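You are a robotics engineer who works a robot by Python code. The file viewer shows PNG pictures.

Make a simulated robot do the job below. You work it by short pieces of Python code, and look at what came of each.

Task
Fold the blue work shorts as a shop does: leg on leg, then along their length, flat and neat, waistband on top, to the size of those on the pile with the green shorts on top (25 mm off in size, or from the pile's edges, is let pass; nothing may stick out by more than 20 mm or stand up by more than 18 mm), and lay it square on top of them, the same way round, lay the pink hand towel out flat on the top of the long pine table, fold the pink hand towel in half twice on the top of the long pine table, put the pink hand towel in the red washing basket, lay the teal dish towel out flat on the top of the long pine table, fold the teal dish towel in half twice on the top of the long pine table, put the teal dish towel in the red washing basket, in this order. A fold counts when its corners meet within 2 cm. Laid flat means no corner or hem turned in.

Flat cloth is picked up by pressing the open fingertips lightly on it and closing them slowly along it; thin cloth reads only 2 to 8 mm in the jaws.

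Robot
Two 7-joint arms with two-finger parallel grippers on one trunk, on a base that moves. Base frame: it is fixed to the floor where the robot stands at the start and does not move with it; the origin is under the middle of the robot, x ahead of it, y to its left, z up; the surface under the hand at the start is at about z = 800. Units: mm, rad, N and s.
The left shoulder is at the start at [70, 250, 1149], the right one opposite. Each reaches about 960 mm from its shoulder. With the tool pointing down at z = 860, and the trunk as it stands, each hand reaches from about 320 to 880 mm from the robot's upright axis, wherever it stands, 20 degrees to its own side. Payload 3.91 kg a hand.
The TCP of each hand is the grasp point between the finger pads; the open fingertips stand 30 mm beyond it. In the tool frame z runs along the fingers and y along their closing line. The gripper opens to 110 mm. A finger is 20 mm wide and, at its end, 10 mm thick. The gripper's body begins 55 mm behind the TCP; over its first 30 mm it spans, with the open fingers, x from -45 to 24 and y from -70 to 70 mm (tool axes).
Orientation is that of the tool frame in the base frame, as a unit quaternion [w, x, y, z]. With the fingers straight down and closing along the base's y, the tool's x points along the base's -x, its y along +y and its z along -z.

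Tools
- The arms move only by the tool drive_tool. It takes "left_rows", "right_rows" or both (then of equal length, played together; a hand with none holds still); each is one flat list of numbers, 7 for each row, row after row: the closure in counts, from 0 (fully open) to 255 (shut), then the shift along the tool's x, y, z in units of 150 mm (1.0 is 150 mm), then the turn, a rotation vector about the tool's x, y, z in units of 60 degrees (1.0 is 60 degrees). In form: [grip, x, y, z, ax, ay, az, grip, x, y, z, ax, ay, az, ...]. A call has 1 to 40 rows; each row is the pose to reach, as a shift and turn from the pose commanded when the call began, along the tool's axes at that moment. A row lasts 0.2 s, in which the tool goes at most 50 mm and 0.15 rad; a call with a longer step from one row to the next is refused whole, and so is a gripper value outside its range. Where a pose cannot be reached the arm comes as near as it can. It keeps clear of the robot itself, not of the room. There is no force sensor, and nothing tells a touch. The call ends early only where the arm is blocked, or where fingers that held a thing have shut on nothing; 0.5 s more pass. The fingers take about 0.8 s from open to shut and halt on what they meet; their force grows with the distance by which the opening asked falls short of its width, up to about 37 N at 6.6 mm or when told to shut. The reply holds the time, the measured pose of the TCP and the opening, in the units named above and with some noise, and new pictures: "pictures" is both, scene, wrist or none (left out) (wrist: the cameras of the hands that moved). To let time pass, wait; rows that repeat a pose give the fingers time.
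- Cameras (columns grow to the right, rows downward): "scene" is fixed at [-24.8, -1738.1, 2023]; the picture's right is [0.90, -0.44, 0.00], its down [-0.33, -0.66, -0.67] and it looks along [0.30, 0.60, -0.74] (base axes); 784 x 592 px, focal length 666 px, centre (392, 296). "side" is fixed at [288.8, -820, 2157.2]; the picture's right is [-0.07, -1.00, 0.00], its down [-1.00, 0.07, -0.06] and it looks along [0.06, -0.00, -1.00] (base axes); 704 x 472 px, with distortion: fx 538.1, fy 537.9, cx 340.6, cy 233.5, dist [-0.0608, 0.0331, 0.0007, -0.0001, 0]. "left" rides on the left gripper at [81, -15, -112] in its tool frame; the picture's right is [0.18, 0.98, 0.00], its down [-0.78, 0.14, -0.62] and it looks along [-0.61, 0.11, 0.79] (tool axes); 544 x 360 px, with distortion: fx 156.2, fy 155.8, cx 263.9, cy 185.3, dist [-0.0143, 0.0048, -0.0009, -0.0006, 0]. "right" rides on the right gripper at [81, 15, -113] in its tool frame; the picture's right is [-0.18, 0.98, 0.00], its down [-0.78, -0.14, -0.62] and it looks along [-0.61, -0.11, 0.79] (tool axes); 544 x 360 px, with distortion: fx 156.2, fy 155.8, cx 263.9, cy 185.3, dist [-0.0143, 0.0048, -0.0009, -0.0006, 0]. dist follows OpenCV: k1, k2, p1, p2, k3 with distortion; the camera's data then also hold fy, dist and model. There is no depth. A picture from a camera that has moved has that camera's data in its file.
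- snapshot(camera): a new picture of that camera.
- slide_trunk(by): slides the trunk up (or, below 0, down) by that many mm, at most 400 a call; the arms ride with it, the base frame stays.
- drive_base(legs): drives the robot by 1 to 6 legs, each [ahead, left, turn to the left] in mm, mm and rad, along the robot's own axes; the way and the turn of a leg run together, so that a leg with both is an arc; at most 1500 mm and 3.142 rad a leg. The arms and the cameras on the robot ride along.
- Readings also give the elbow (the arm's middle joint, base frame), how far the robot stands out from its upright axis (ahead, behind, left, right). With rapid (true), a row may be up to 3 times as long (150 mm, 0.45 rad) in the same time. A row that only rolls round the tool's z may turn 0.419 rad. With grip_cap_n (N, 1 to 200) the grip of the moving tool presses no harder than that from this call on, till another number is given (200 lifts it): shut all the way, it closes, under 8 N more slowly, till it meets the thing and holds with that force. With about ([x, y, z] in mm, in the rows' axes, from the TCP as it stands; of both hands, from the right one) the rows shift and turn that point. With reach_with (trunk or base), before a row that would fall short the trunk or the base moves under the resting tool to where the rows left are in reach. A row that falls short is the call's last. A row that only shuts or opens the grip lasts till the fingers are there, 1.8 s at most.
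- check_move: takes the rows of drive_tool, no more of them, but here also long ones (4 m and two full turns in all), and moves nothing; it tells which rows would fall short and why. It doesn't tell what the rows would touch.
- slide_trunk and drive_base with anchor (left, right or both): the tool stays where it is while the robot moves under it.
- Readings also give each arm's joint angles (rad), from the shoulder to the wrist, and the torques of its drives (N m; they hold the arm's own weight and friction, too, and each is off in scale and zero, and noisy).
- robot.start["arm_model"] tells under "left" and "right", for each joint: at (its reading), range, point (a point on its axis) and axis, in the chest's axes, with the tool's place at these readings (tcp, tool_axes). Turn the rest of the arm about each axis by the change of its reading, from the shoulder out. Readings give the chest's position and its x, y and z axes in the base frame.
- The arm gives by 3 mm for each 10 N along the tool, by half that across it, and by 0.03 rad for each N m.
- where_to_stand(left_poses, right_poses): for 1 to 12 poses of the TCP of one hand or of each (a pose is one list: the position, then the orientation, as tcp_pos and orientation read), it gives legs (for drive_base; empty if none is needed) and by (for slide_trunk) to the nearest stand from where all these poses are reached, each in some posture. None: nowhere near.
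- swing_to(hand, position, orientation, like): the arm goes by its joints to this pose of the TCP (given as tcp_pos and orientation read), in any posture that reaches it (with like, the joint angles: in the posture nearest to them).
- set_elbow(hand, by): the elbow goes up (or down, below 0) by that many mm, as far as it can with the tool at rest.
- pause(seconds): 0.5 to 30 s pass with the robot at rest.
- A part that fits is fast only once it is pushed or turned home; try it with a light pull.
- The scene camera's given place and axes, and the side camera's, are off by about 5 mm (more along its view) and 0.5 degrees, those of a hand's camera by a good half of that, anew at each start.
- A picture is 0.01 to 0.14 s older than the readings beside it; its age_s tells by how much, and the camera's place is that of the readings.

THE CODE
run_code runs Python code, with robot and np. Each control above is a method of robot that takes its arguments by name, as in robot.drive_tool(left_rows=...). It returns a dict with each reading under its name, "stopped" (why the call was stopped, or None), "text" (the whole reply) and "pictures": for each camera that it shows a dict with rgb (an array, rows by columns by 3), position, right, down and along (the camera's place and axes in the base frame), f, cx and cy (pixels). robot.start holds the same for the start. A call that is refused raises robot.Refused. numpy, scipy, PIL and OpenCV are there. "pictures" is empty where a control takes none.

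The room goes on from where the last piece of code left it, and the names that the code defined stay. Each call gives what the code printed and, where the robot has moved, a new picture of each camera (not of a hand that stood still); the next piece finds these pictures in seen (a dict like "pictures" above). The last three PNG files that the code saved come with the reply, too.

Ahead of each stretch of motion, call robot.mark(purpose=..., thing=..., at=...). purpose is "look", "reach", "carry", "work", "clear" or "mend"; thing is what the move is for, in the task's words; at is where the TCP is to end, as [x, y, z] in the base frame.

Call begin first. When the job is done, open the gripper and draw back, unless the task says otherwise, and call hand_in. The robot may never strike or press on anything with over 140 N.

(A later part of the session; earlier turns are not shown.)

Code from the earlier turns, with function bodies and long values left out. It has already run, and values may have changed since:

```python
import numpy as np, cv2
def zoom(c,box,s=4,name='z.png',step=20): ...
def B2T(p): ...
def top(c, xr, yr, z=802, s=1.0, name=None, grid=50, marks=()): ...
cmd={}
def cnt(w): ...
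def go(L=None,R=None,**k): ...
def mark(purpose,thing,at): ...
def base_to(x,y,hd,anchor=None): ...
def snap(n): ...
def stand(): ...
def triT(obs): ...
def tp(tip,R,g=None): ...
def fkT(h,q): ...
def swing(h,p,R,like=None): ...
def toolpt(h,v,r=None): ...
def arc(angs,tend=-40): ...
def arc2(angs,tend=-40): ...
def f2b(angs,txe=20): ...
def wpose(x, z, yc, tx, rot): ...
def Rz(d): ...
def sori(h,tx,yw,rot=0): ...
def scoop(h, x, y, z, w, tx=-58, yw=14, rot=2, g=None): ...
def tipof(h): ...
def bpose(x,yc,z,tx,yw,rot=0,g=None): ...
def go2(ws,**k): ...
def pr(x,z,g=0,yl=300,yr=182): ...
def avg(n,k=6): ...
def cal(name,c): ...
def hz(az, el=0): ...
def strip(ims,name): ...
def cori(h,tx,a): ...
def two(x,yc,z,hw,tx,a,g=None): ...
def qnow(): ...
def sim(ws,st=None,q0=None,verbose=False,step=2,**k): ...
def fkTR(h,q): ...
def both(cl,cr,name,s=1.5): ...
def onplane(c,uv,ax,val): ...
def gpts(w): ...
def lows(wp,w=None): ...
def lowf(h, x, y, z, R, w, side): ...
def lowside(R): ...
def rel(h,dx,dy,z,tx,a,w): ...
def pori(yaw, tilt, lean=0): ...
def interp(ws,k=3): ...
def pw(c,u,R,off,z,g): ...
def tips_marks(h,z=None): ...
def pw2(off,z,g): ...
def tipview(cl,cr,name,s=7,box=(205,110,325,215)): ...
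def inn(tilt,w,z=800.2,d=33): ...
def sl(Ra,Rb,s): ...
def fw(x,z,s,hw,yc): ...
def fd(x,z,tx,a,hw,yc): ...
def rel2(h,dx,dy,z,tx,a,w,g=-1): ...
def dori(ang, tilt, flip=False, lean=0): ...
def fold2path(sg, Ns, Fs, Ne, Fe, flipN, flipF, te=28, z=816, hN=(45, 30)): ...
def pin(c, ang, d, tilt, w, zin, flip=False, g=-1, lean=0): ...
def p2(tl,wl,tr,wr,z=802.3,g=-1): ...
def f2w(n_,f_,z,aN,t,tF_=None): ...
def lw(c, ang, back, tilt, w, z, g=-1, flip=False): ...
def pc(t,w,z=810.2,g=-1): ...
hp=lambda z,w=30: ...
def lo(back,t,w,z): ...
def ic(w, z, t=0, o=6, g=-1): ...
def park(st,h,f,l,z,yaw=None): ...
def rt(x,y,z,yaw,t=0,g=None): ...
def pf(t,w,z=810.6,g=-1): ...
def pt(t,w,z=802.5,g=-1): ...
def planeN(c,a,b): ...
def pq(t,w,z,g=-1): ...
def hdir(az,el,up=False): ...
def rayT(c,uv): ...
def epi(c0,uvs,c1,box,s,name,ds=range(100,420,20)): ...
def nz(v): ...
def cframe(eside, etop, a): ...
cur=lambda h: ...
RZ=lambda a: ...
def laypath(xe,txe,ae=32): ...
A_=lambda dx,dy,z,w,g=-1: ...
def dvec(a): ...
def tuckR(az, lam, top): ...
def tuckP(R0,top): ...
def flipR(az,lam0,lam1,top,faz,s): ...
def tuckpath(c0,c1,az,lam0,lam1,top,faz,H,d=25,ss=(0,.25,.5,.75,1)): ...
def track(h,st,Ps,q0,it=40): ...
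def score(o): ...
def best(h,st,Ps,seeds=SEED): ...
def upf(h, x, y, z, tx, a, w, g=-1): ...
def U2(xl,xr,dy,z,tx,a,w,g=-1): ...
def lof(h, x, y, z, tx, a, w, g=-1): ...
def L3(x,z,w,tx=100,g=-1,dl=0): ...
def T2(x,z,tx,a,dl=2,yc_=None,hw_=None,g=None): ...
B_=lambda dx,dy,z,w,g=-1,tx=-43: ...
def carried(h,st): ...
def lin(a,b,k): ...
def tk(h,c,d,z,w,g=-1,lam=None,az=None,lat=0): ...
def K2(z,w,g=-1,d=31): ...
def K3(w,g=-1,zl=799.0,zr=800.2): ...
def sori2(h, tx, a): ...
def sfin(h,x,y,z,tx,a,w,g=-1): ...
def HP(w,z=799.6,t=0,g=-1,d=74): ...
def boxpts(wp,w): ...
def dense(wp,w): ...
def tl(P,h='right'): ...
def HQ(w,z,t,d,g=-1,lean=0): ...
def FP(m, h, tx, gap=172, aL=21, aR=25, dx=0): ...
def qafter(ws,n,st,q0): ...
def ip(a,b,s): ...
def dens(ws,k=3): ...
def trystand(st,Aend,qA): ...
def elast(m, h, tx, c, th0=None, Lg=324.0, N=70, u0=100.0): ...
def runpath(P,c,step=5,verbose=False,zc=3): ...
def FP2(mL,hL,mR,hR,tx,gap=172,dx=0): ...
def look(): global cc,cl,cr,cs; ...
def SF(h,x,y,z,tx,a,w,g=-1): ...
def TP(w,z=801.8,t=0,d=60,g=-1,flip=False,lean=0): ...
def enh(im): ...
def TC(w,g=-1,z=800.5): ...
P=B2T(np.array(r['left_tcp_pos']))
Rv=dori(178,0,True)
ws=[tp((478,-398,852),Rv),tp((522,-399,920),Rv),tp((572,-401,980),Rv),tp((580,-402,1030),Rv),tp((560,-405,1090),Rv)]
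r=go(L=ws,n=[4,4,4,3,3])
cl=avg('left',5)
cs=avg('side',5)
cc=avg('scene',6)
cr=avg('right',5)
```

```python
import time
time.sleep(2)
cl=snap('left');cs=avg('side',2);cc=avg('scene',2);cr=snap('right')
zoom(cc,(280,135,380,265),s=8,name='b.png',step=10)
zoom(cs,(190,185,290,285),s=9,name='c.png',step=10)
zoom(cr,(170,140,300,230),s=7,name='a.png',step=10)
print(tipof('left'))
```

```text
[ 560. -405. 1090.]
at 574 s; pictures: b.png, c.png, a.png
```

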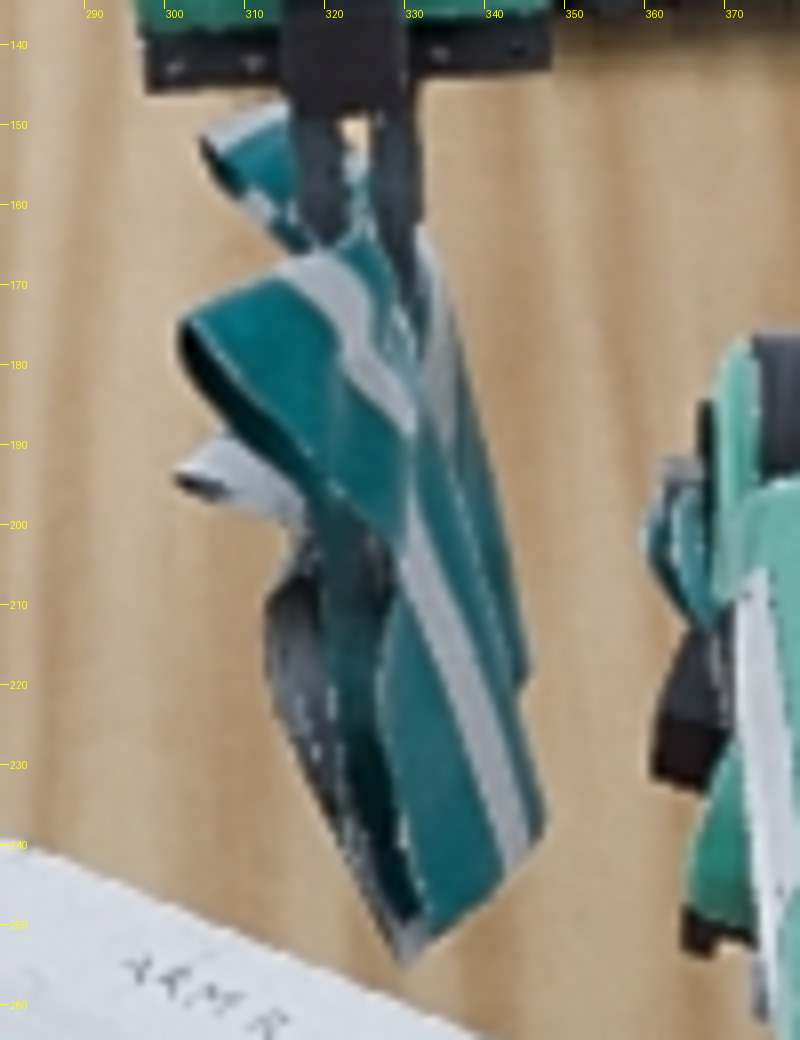

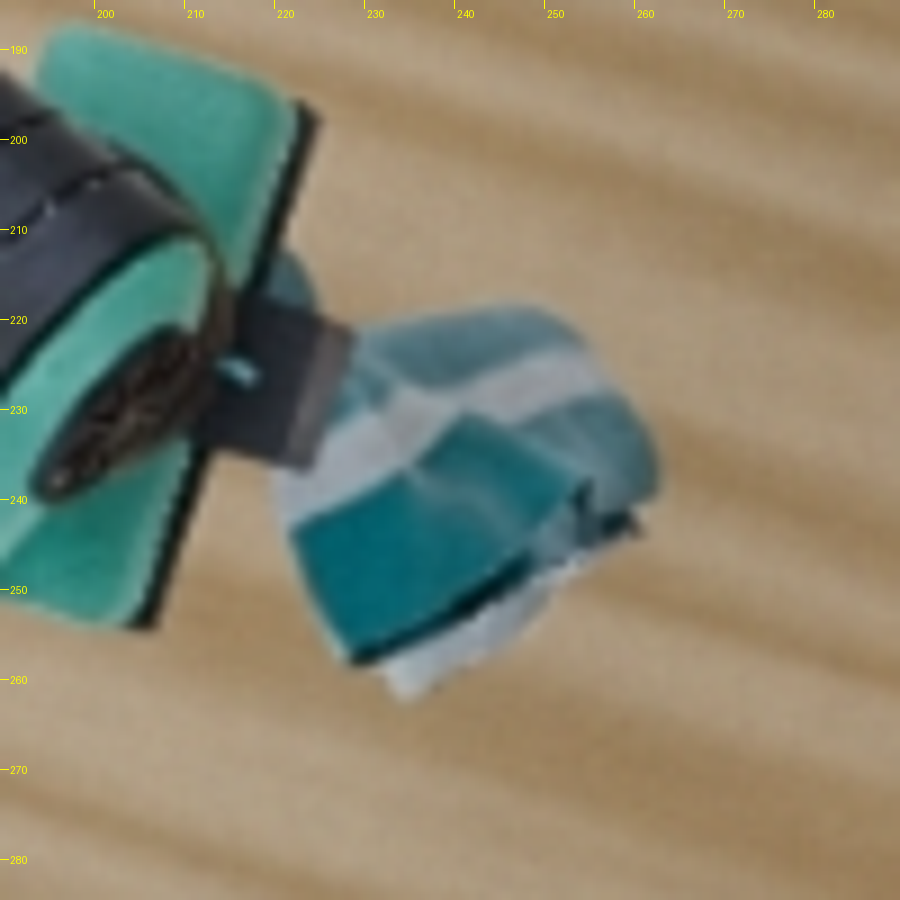

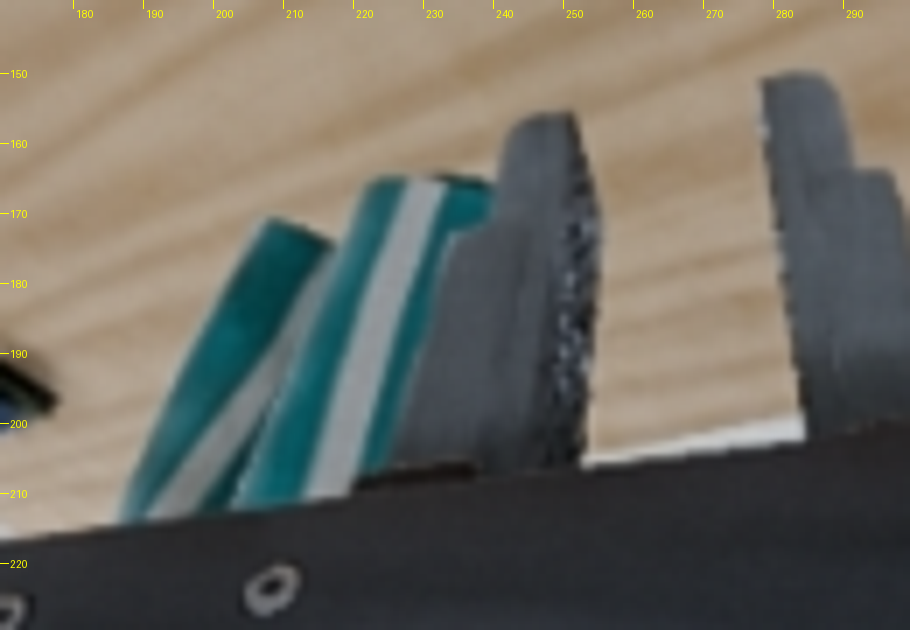

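```python
for a,b in [((330,255),(260.7,244)),((333,251),(262.5,239)),((347.3,238),(248,218.5)),((302,175),(228,258)),((301.5,194),(234,262))]:
    P,e=triT([(cc,a),(cs,b)]);print(P.round(0),np.round(e,1).tolist())
P,e=triT([(cc,(345.5,219)),(cr,(208,170.5))]);print(P.round(0),np.round(e,1).tolist())
P,e=triT([(cc,(347.3,238)),(cr,(222,165))]);print(P.round(0),np.round(e,1).tolist())
s0=stand();c=np.array([s0[0],s0[1],0])
for hd in (-20,-24,-27):
    dR=RZ(hd-s0[2]); print(hd,(c+dR@(np.array([500,-420,1150.])-c)).round(),(c+dR@(np.array([470,-405,1150.])-c)).round(),(c+dR@(tipof('right')-c)).round(),(c+dR@(B2T(np.array(r['right_elbow']))-c)).round())
```

```text
[ 553. -471.  882.] [[-0.7, 0.1], [0.2, -0.7]]
[ 563. -475.  898.] [[0.2, 0.0], [-0.0, 0.1]]
[ 601. -428.  894.] [[0.0, 0.0], [0.0, -0.0]]
[ 508. -455. 1117.] [[-0.7, 0.1], [0.2, -0.8]]
[ 502. -458. 1068.] [[-0.7, 0.1], [0.2, -0.8]]
[ 602. -356.  893.] [[-0.1, 0.3], [-0.3, 0.1]]
[ 601. -427.  896.] [[-0.0, -0.9], [0.6, -0.5]]
-20 [  498. -1073.  1150.] [  507. -1040.  1150.] [  296. -1279.  1060.] [ -134. -1340.  1344.]
-24 [  475. -1100.  1150.] [  485. -1068.  1150.] [  259. -1291.  1060.] [ -175. -1322.  1344.]
-27 [  455. -1119.  1150.] [  468. -1088.  1150.] [  230. -1299.  1060.] [ -205. -1307.  1344.]
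at 574 s; pictures: none, as the robot has not moved
```

```python
r=go(L=[tp((468,-405,1168),dori(174,0,True))],n=[8])
r=base_to(s0[0],s0[1],-24)
print(r['stopped'],stand(),tipof('left').round(),r['left_gripper_width'],qnow())
time.sleep(1)
cs=avg('side',2);cc=avg('scene',2);cl=snap('left')
```

```text
None (np.float64(96.94524328963043), np.float64(-745.8456943654729), np.float64(-22.99887683968092), 1293.6) [  490. -1062.  1167.] 5.9 {'left': array([ 1.637, -0.002, -1.395,  1.578,  1.63 , -1.745, -1.096]), 'right': array([ 1.087,  1.861, -1.253,  2.354, -1.513,  1.059,  1.922])}
at 581 s; pictures: scene, right, left, side
```

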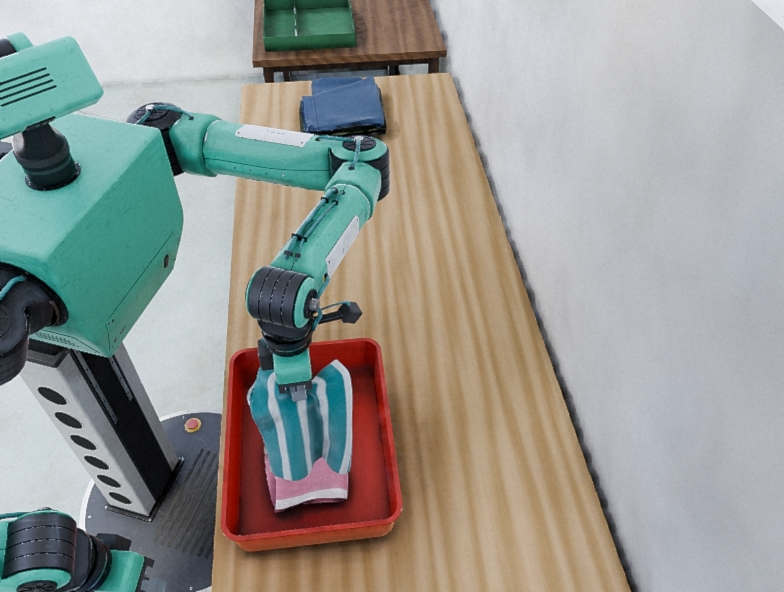

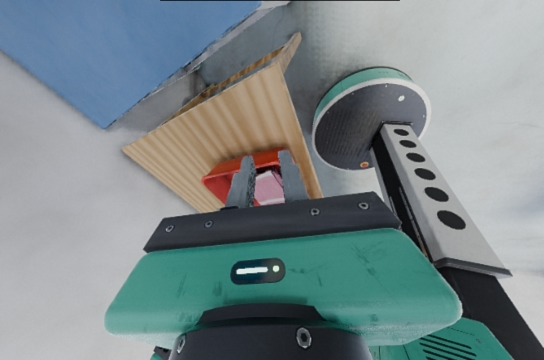

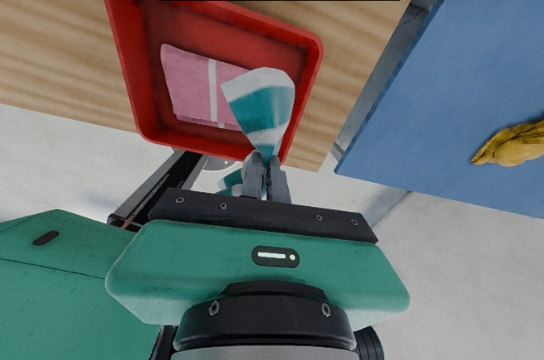

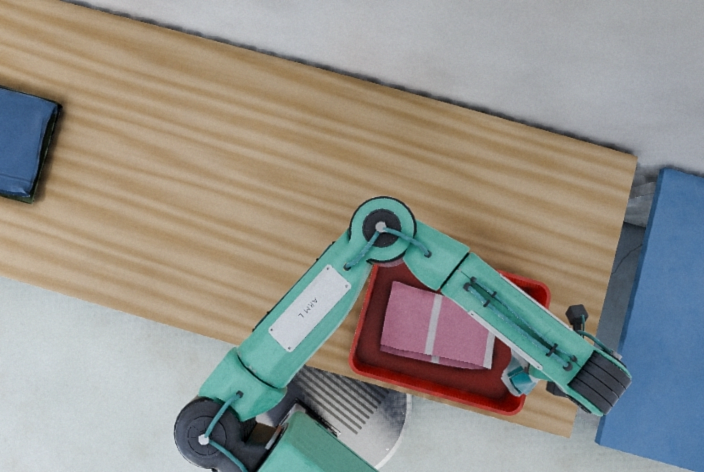

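```python
zoom(cc,(230,340,380,510),s=6,name='a.png',step=10)
Rb=dori(90,0,True)
ws=[tp((470,-1078,1075),Rb),tp((468,-1080,1032),Rb),tp((468,-1048,1014),Rb),tp((468,-1000,984),Rb)]
r=go(L=ws,n=[5,3,3,4])
print(r['left_gripper_width'],qnow())
cs=avg('side',3);cc=avg('scene',4);cl=avg('left',3)
zoom(cc,(230,350,380,530),s=6,name='b.png',step=10)
zoom(cl,(140,20,440,220),s=4,name='c.png',step=20)
```

```text
6.6 {'left': array([ 1.388,  0.133, -1.621,  1.813,  1.37 , -1.538, -1.049]), 'right': array([ 1.087,  1.861, -1.255,  2.354, -1.513,  1.058,  1.92 ])}
at 585 s; pictures: scene, left, side, a.png, b.png, c.png
```

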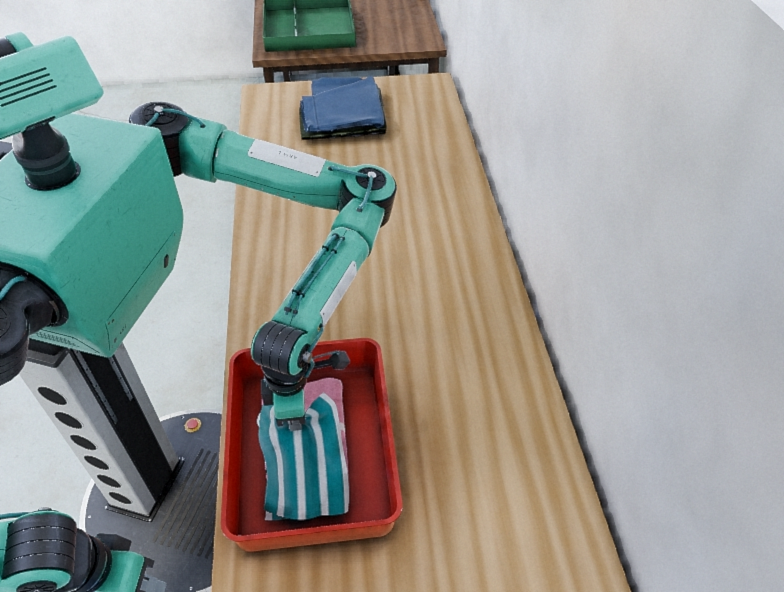

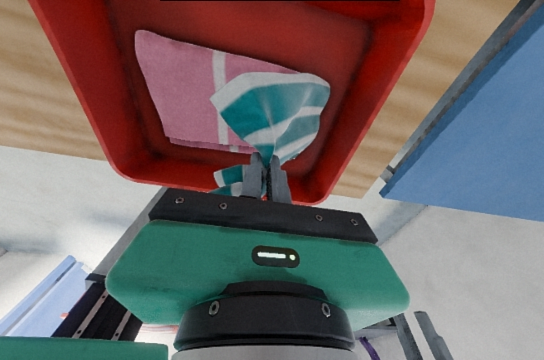

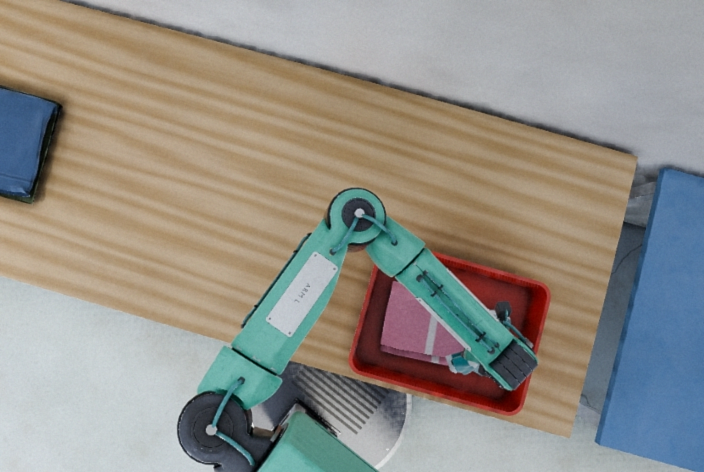

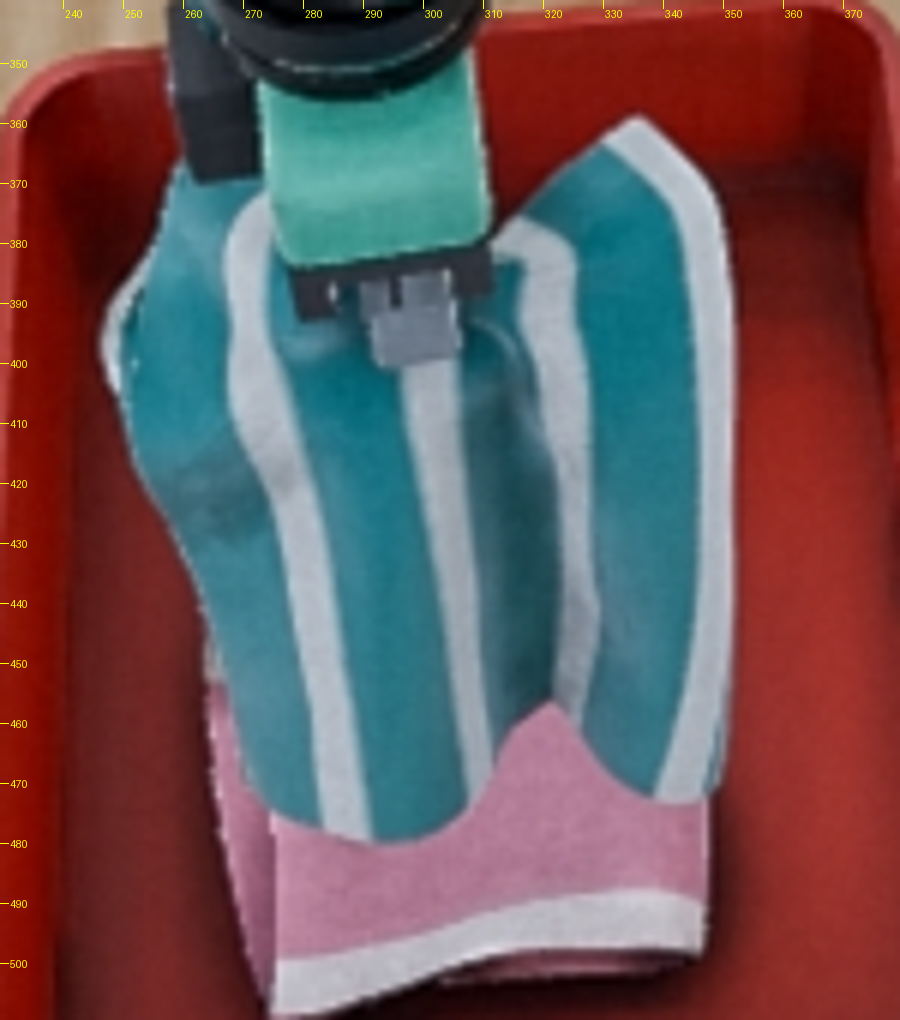

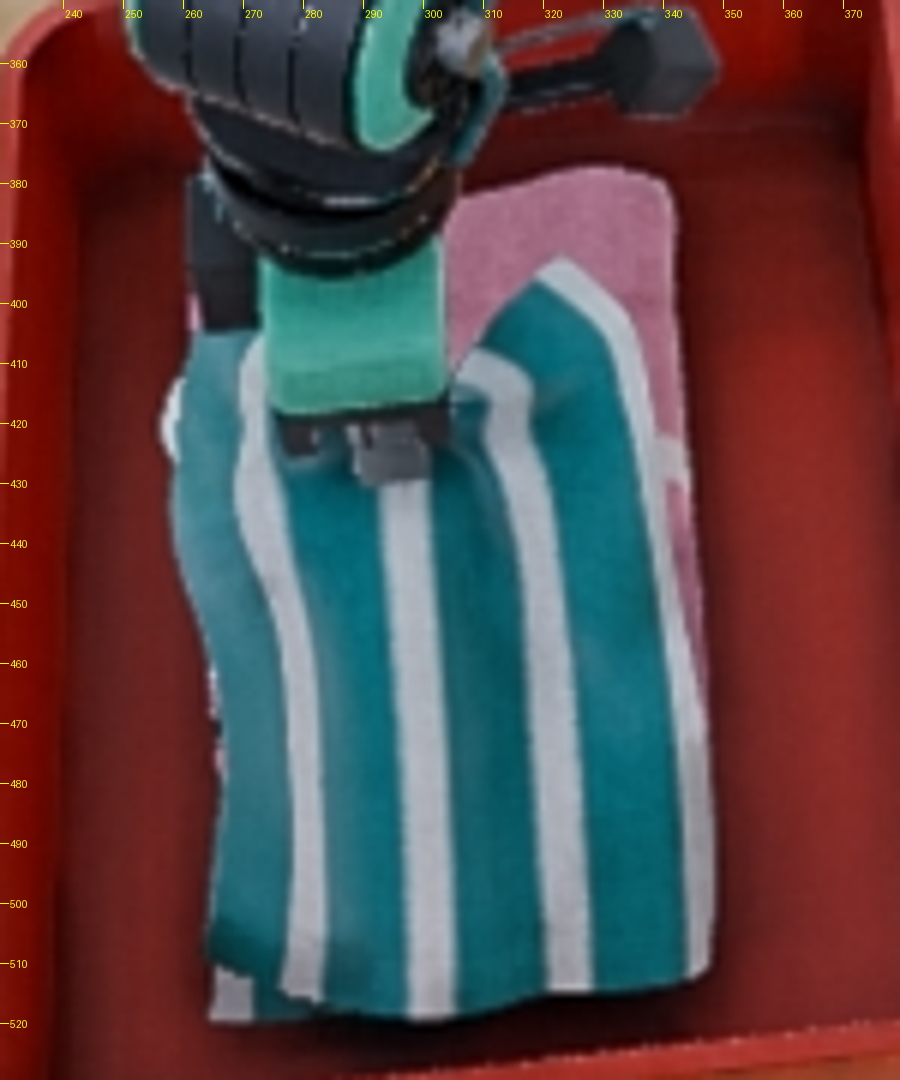

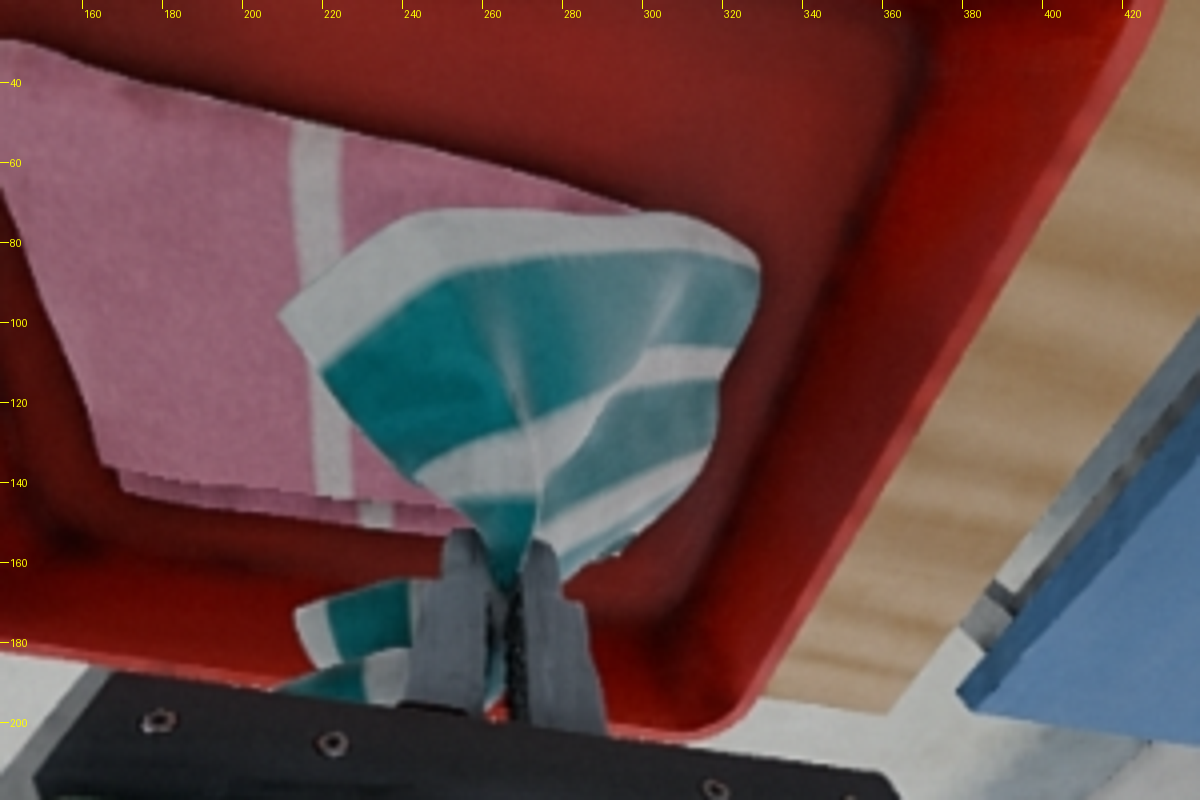

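```python
ws=[tp((468,-942,935),Rb),tp((468,-892,880),Rb),tp((468,-866,846),Rb)]
r=go(L=ws,n=[4,4,4])
print(r['left_gripper_width'],qnow(),B2T(np.array(r['left_tcp_pos'])).round(1))
cs=avg('side',3);cc=avg('scene',6);cl=avg('left',3)
zoom(cc,(230,350,380,530),s=6,name='b.png',step=10)
zoom(cl,(140,20,480,220),s=3.5,name='c.png',step=20) if False else zoom(cl,(140,20,480,220),s=3,name='c.png',step=20)
```

```text
6.6 {'left': array([ 1.201,  0.419, -1.843,  2.018,  1.068, -1.353, -1.037]), 'right': array([ 1.087,  1.861, -1.255,  2.353, -1.511,  1.058,  1.918])} [ 467.9 -866.4  875.6]
at 588 s; pictures: scene, left, side, b.png, c.png
```

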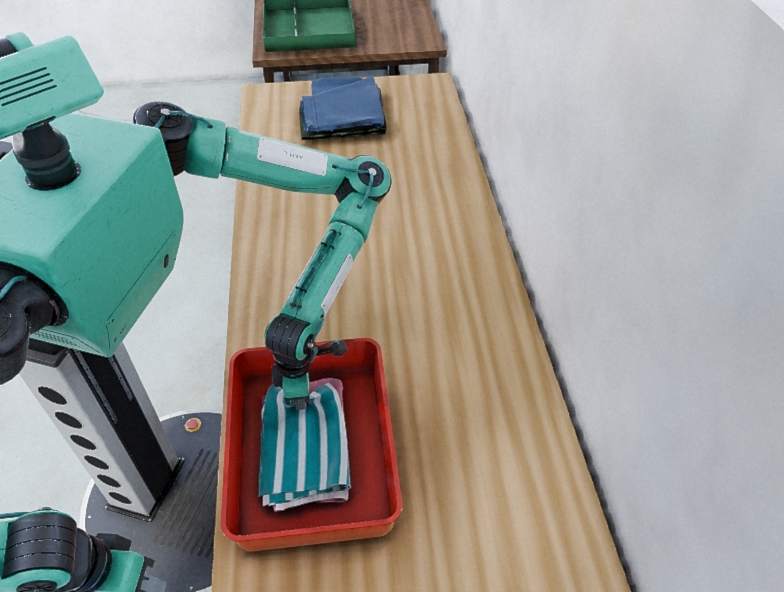

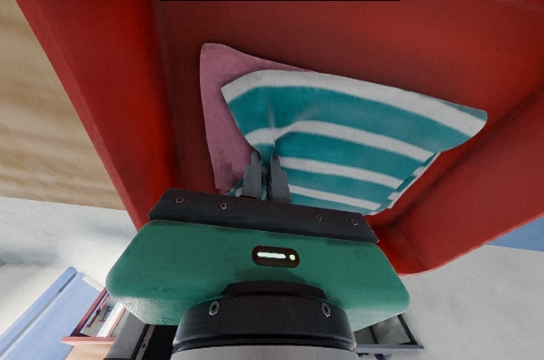

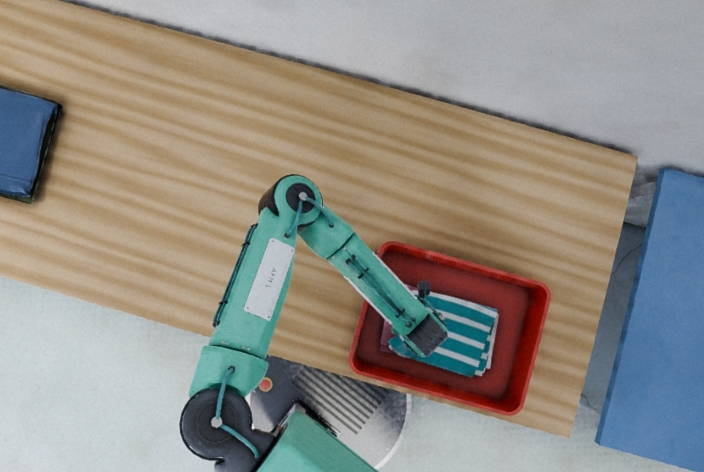

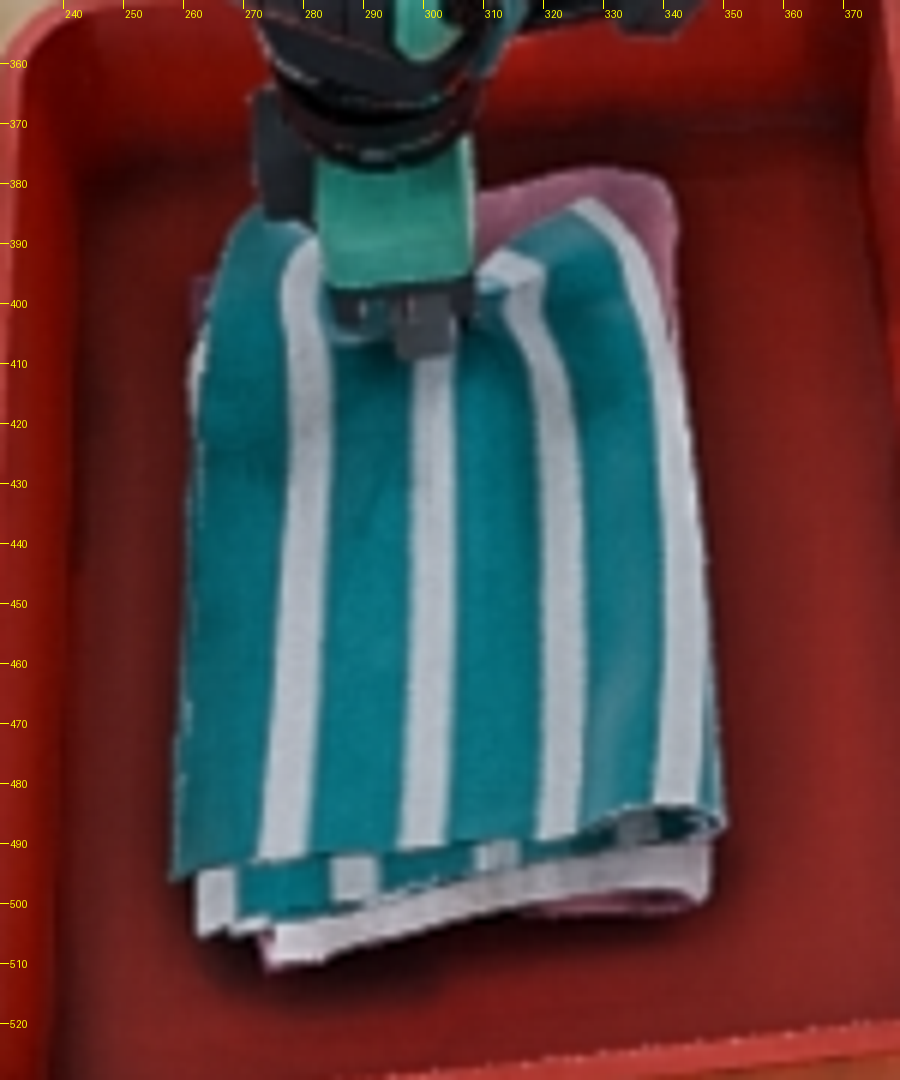

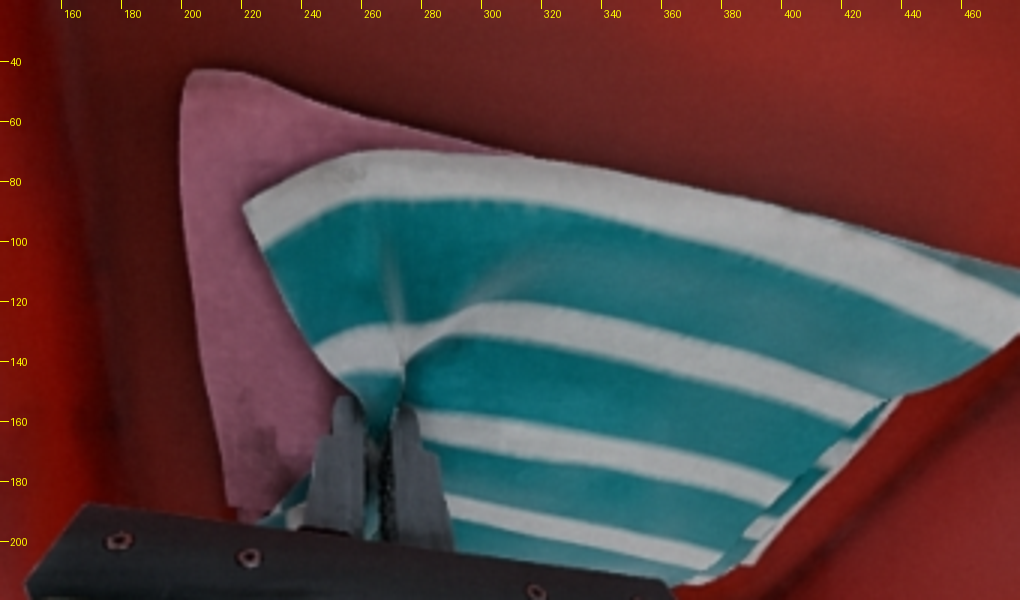

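```python
def BP(w,z,y=-869,g=-1,t=0): return pin(np.array([468.,y]),90,0,t,w,z,True,g)
mark('clear','teal dish towel',(468,-840,1000))
ws=[BP(7,835,g=None),BP(20,834),BP(40,834),BP(58,835)]
print([ (w[0]+30*w[1][:,2]).round() for w in ws])
r=go(L=ws,n=[2,3,3,3])
cc=avg('scene',6);cl=avg('left',3)
zoom(cc,(230,350,380,530),s=6,name='b.png',step=10)
zoom(cl,(140,20,480,220),s=3,name='c.png',step=20)
print(B2T(np.array(r['left_tcp_pos'])).round(1),cmd['left'][0].round(1))
```

```text
[array([ 468., -866.,  835.]), array([ 468., -859.,  834.]), array([ 468., -849.,  834.]), array([ 468., -840.,  835.])]
[ 468.3 -840.4  864.6] [ 468. -840.  865.]
at 590 s; pictures: scene, left, side, b.png, c.png
```

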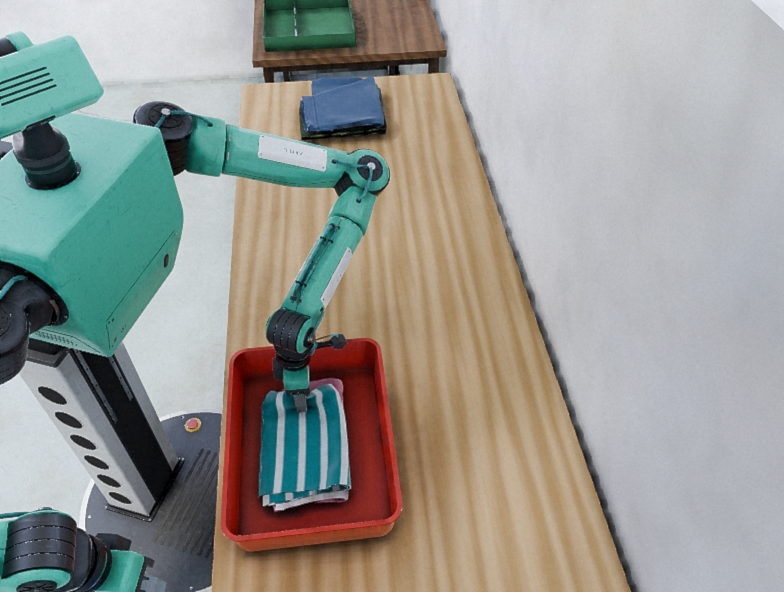

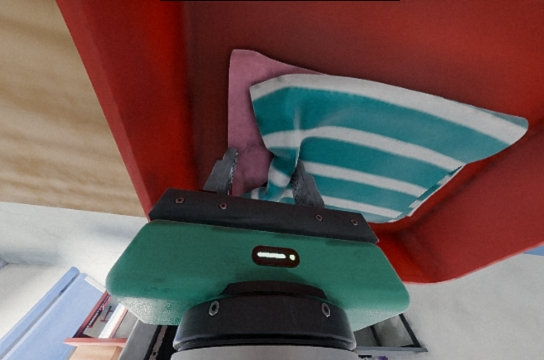

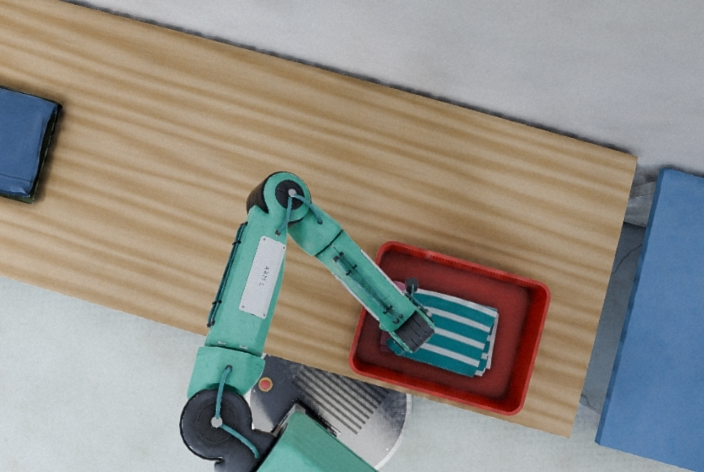

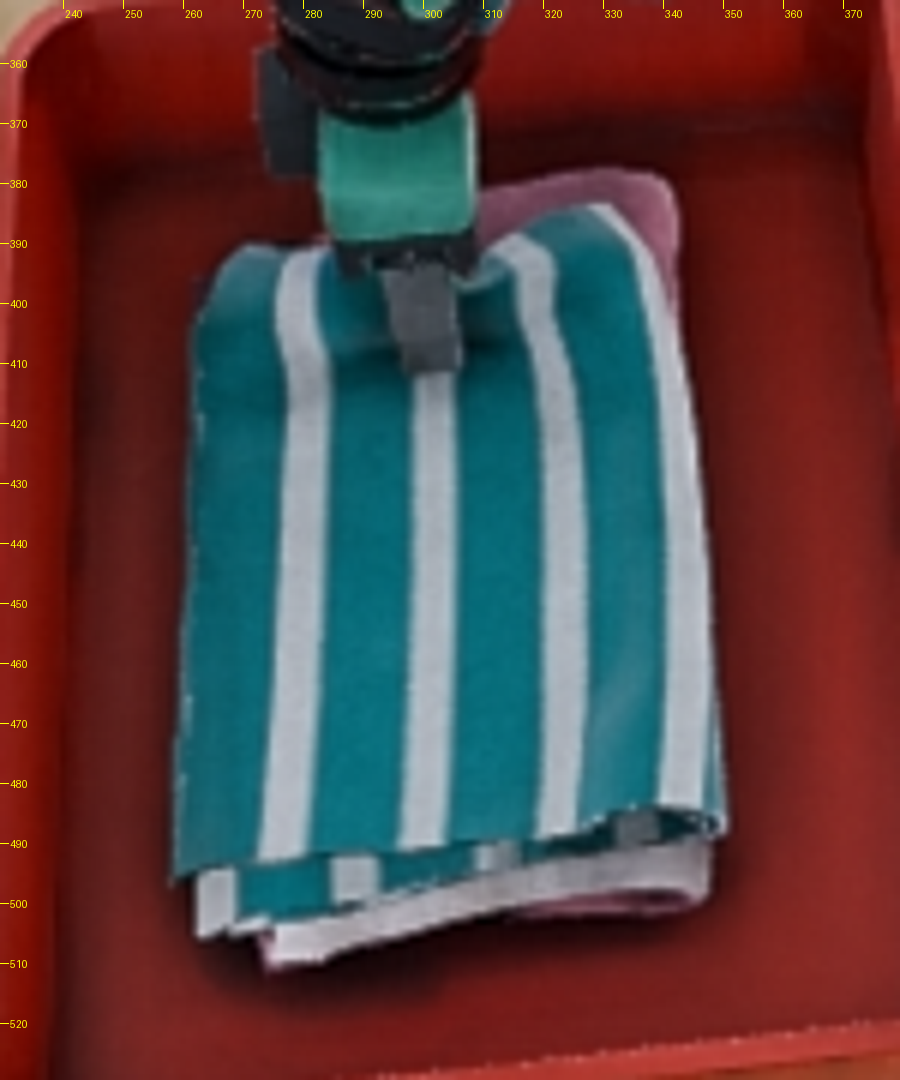

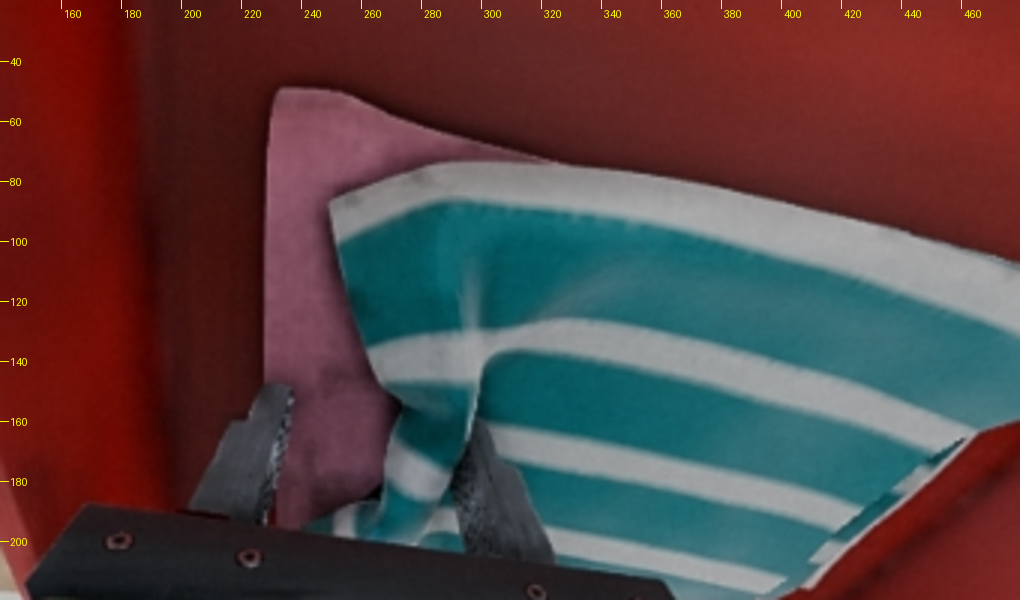

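```python
r=go(L=[BP(60,900,y=-871)],n=[5])
cc=avg('scene',8);cl=avg('left',4);cs=avg('side',6)
zoom(cc,(230,350,380,530),s=6,name='b.png',step=10)
zoom(cl,(180,40,460,220),s=4,name='c.png',step=20)
top(cs,(330,630),(-1130,-760),z=828,s=3,name='a.png',grid=20)
```

```text
at 592 s; pictures: scene, left, side, b.png, c.png, a.png
```

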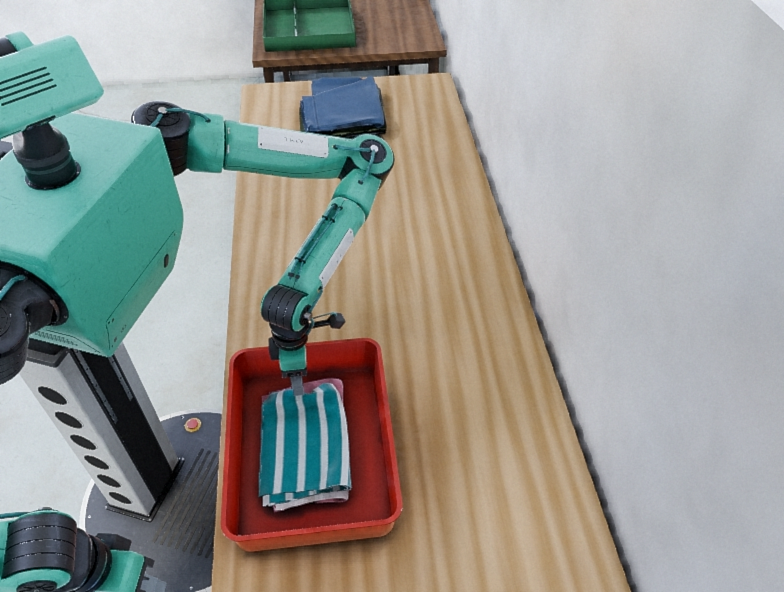

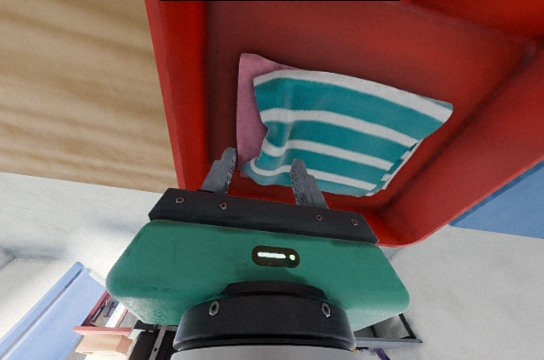

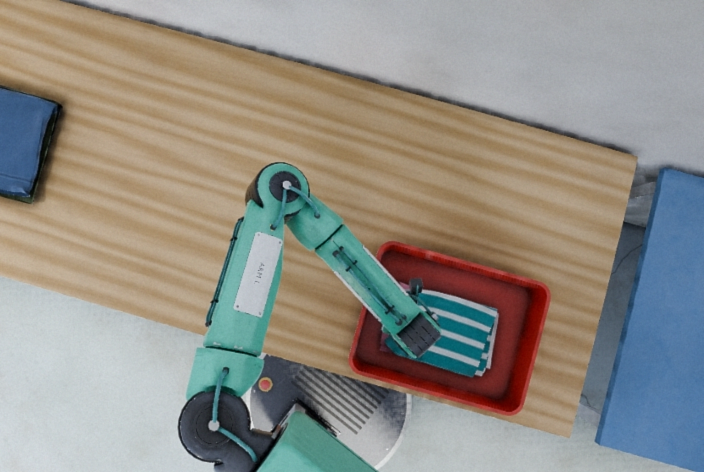

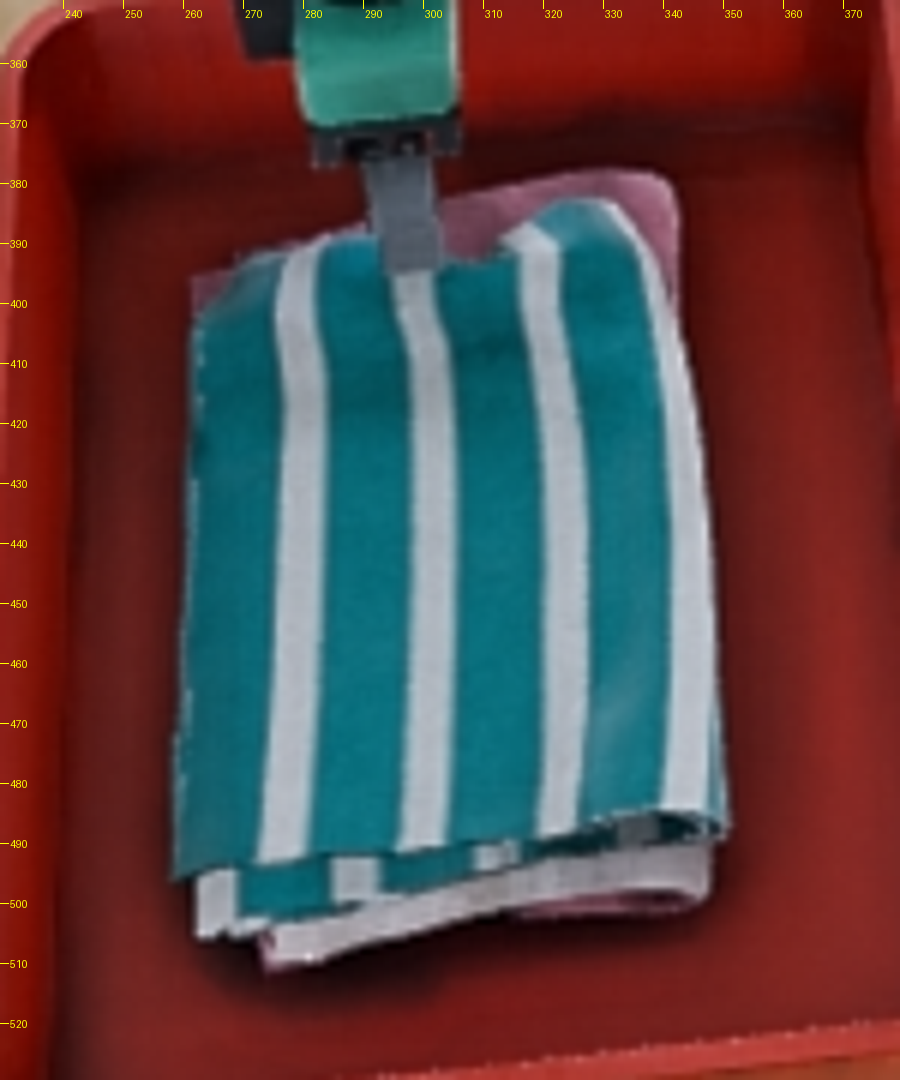

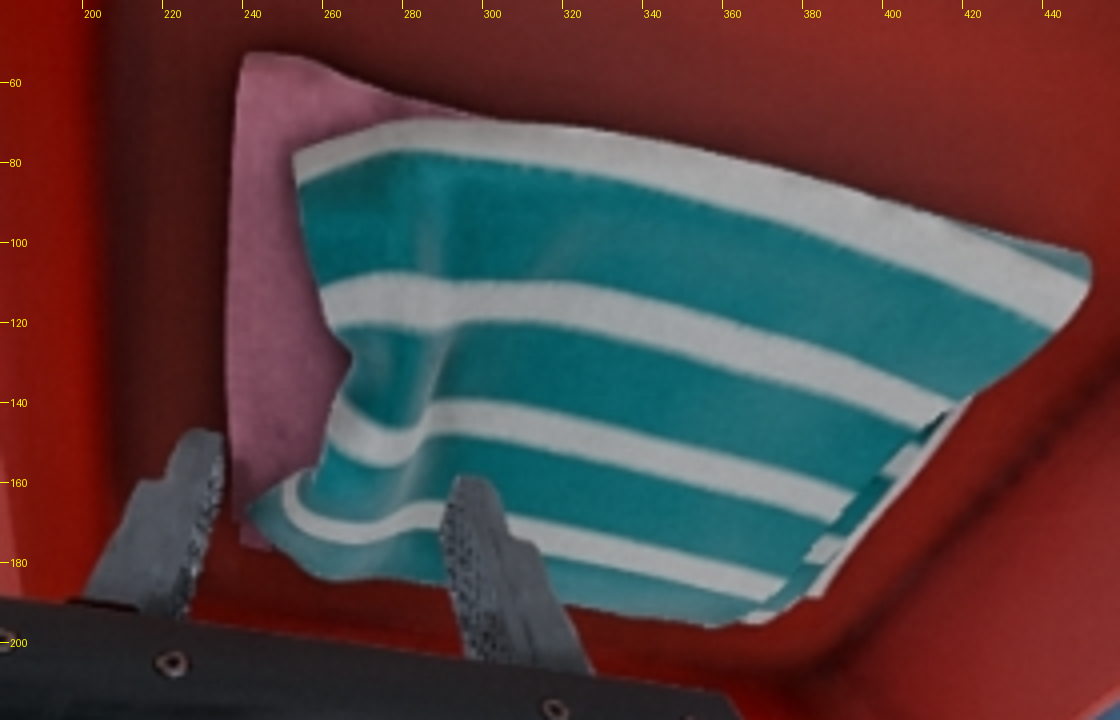

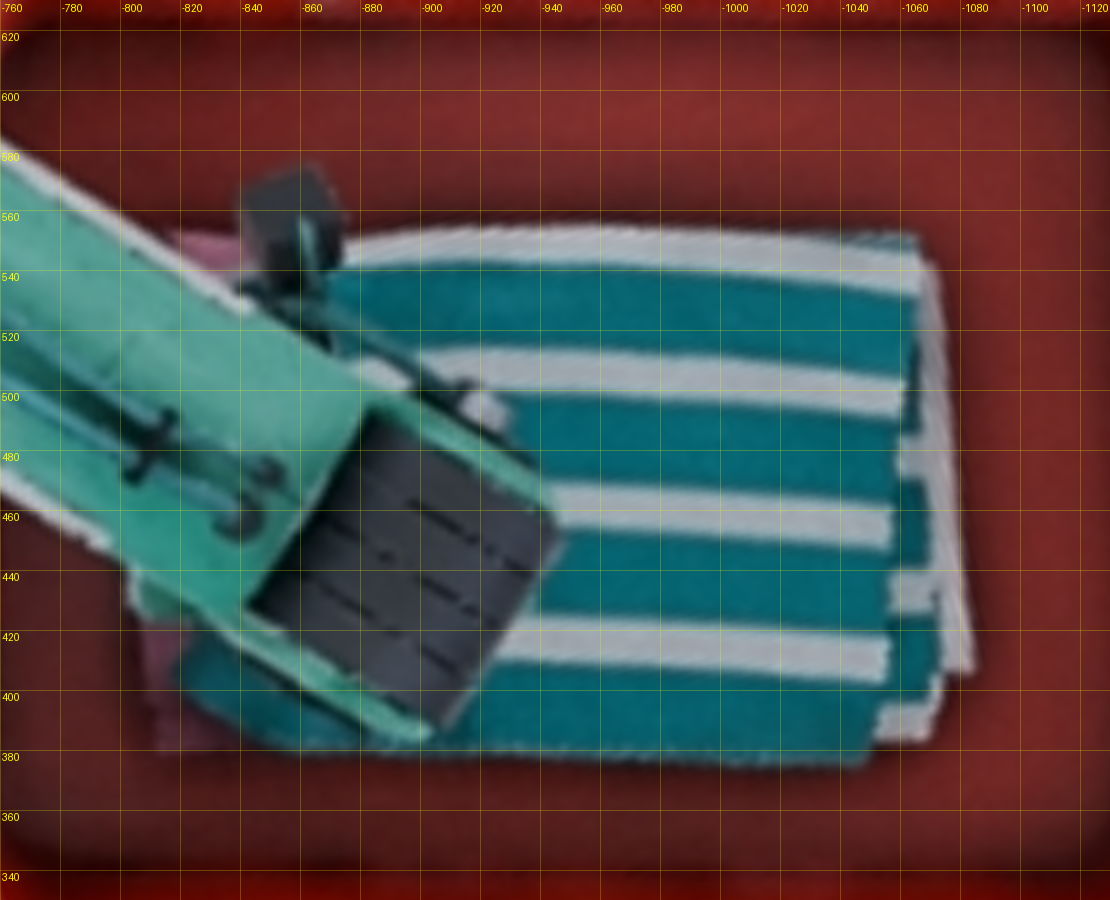

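```python
mark('clear','teal dish towel',(630,-700,1090))
W=[(tp((490,-835,1000),Rb,85),(cmd['right'][0].copy(),cmd['right'][1].copy(),65)),(tp((640,-690,1060),dori(100,0,True),105),(cmd['right'][0].copy(),cmd['right'][1].copy(),105))]
print(sim(W,n=[4,7]))
r=go2(W,n=[4,7])
print(r['stopped'],r['left_gripper_width'],r['right_gripper_width'])
cc=avg('scene',8);cs=avg('side',10)
top(cs,(310,660),(-1170,-720),z=828,s=2.2,name='a.png',grid=50)
top(cs,(440,820),(80,500),z=840,s=2.4,name='b.png',grid=50)
zoom(cc,(280,60,410,150),s=8,name='c.png',step=20)
```

```text
(0, 348, np.float64(0.18), 198)
None 105.3 105.0
at 595 s; pictures: scene, right, left, side, a.png, b.png, c.png
```

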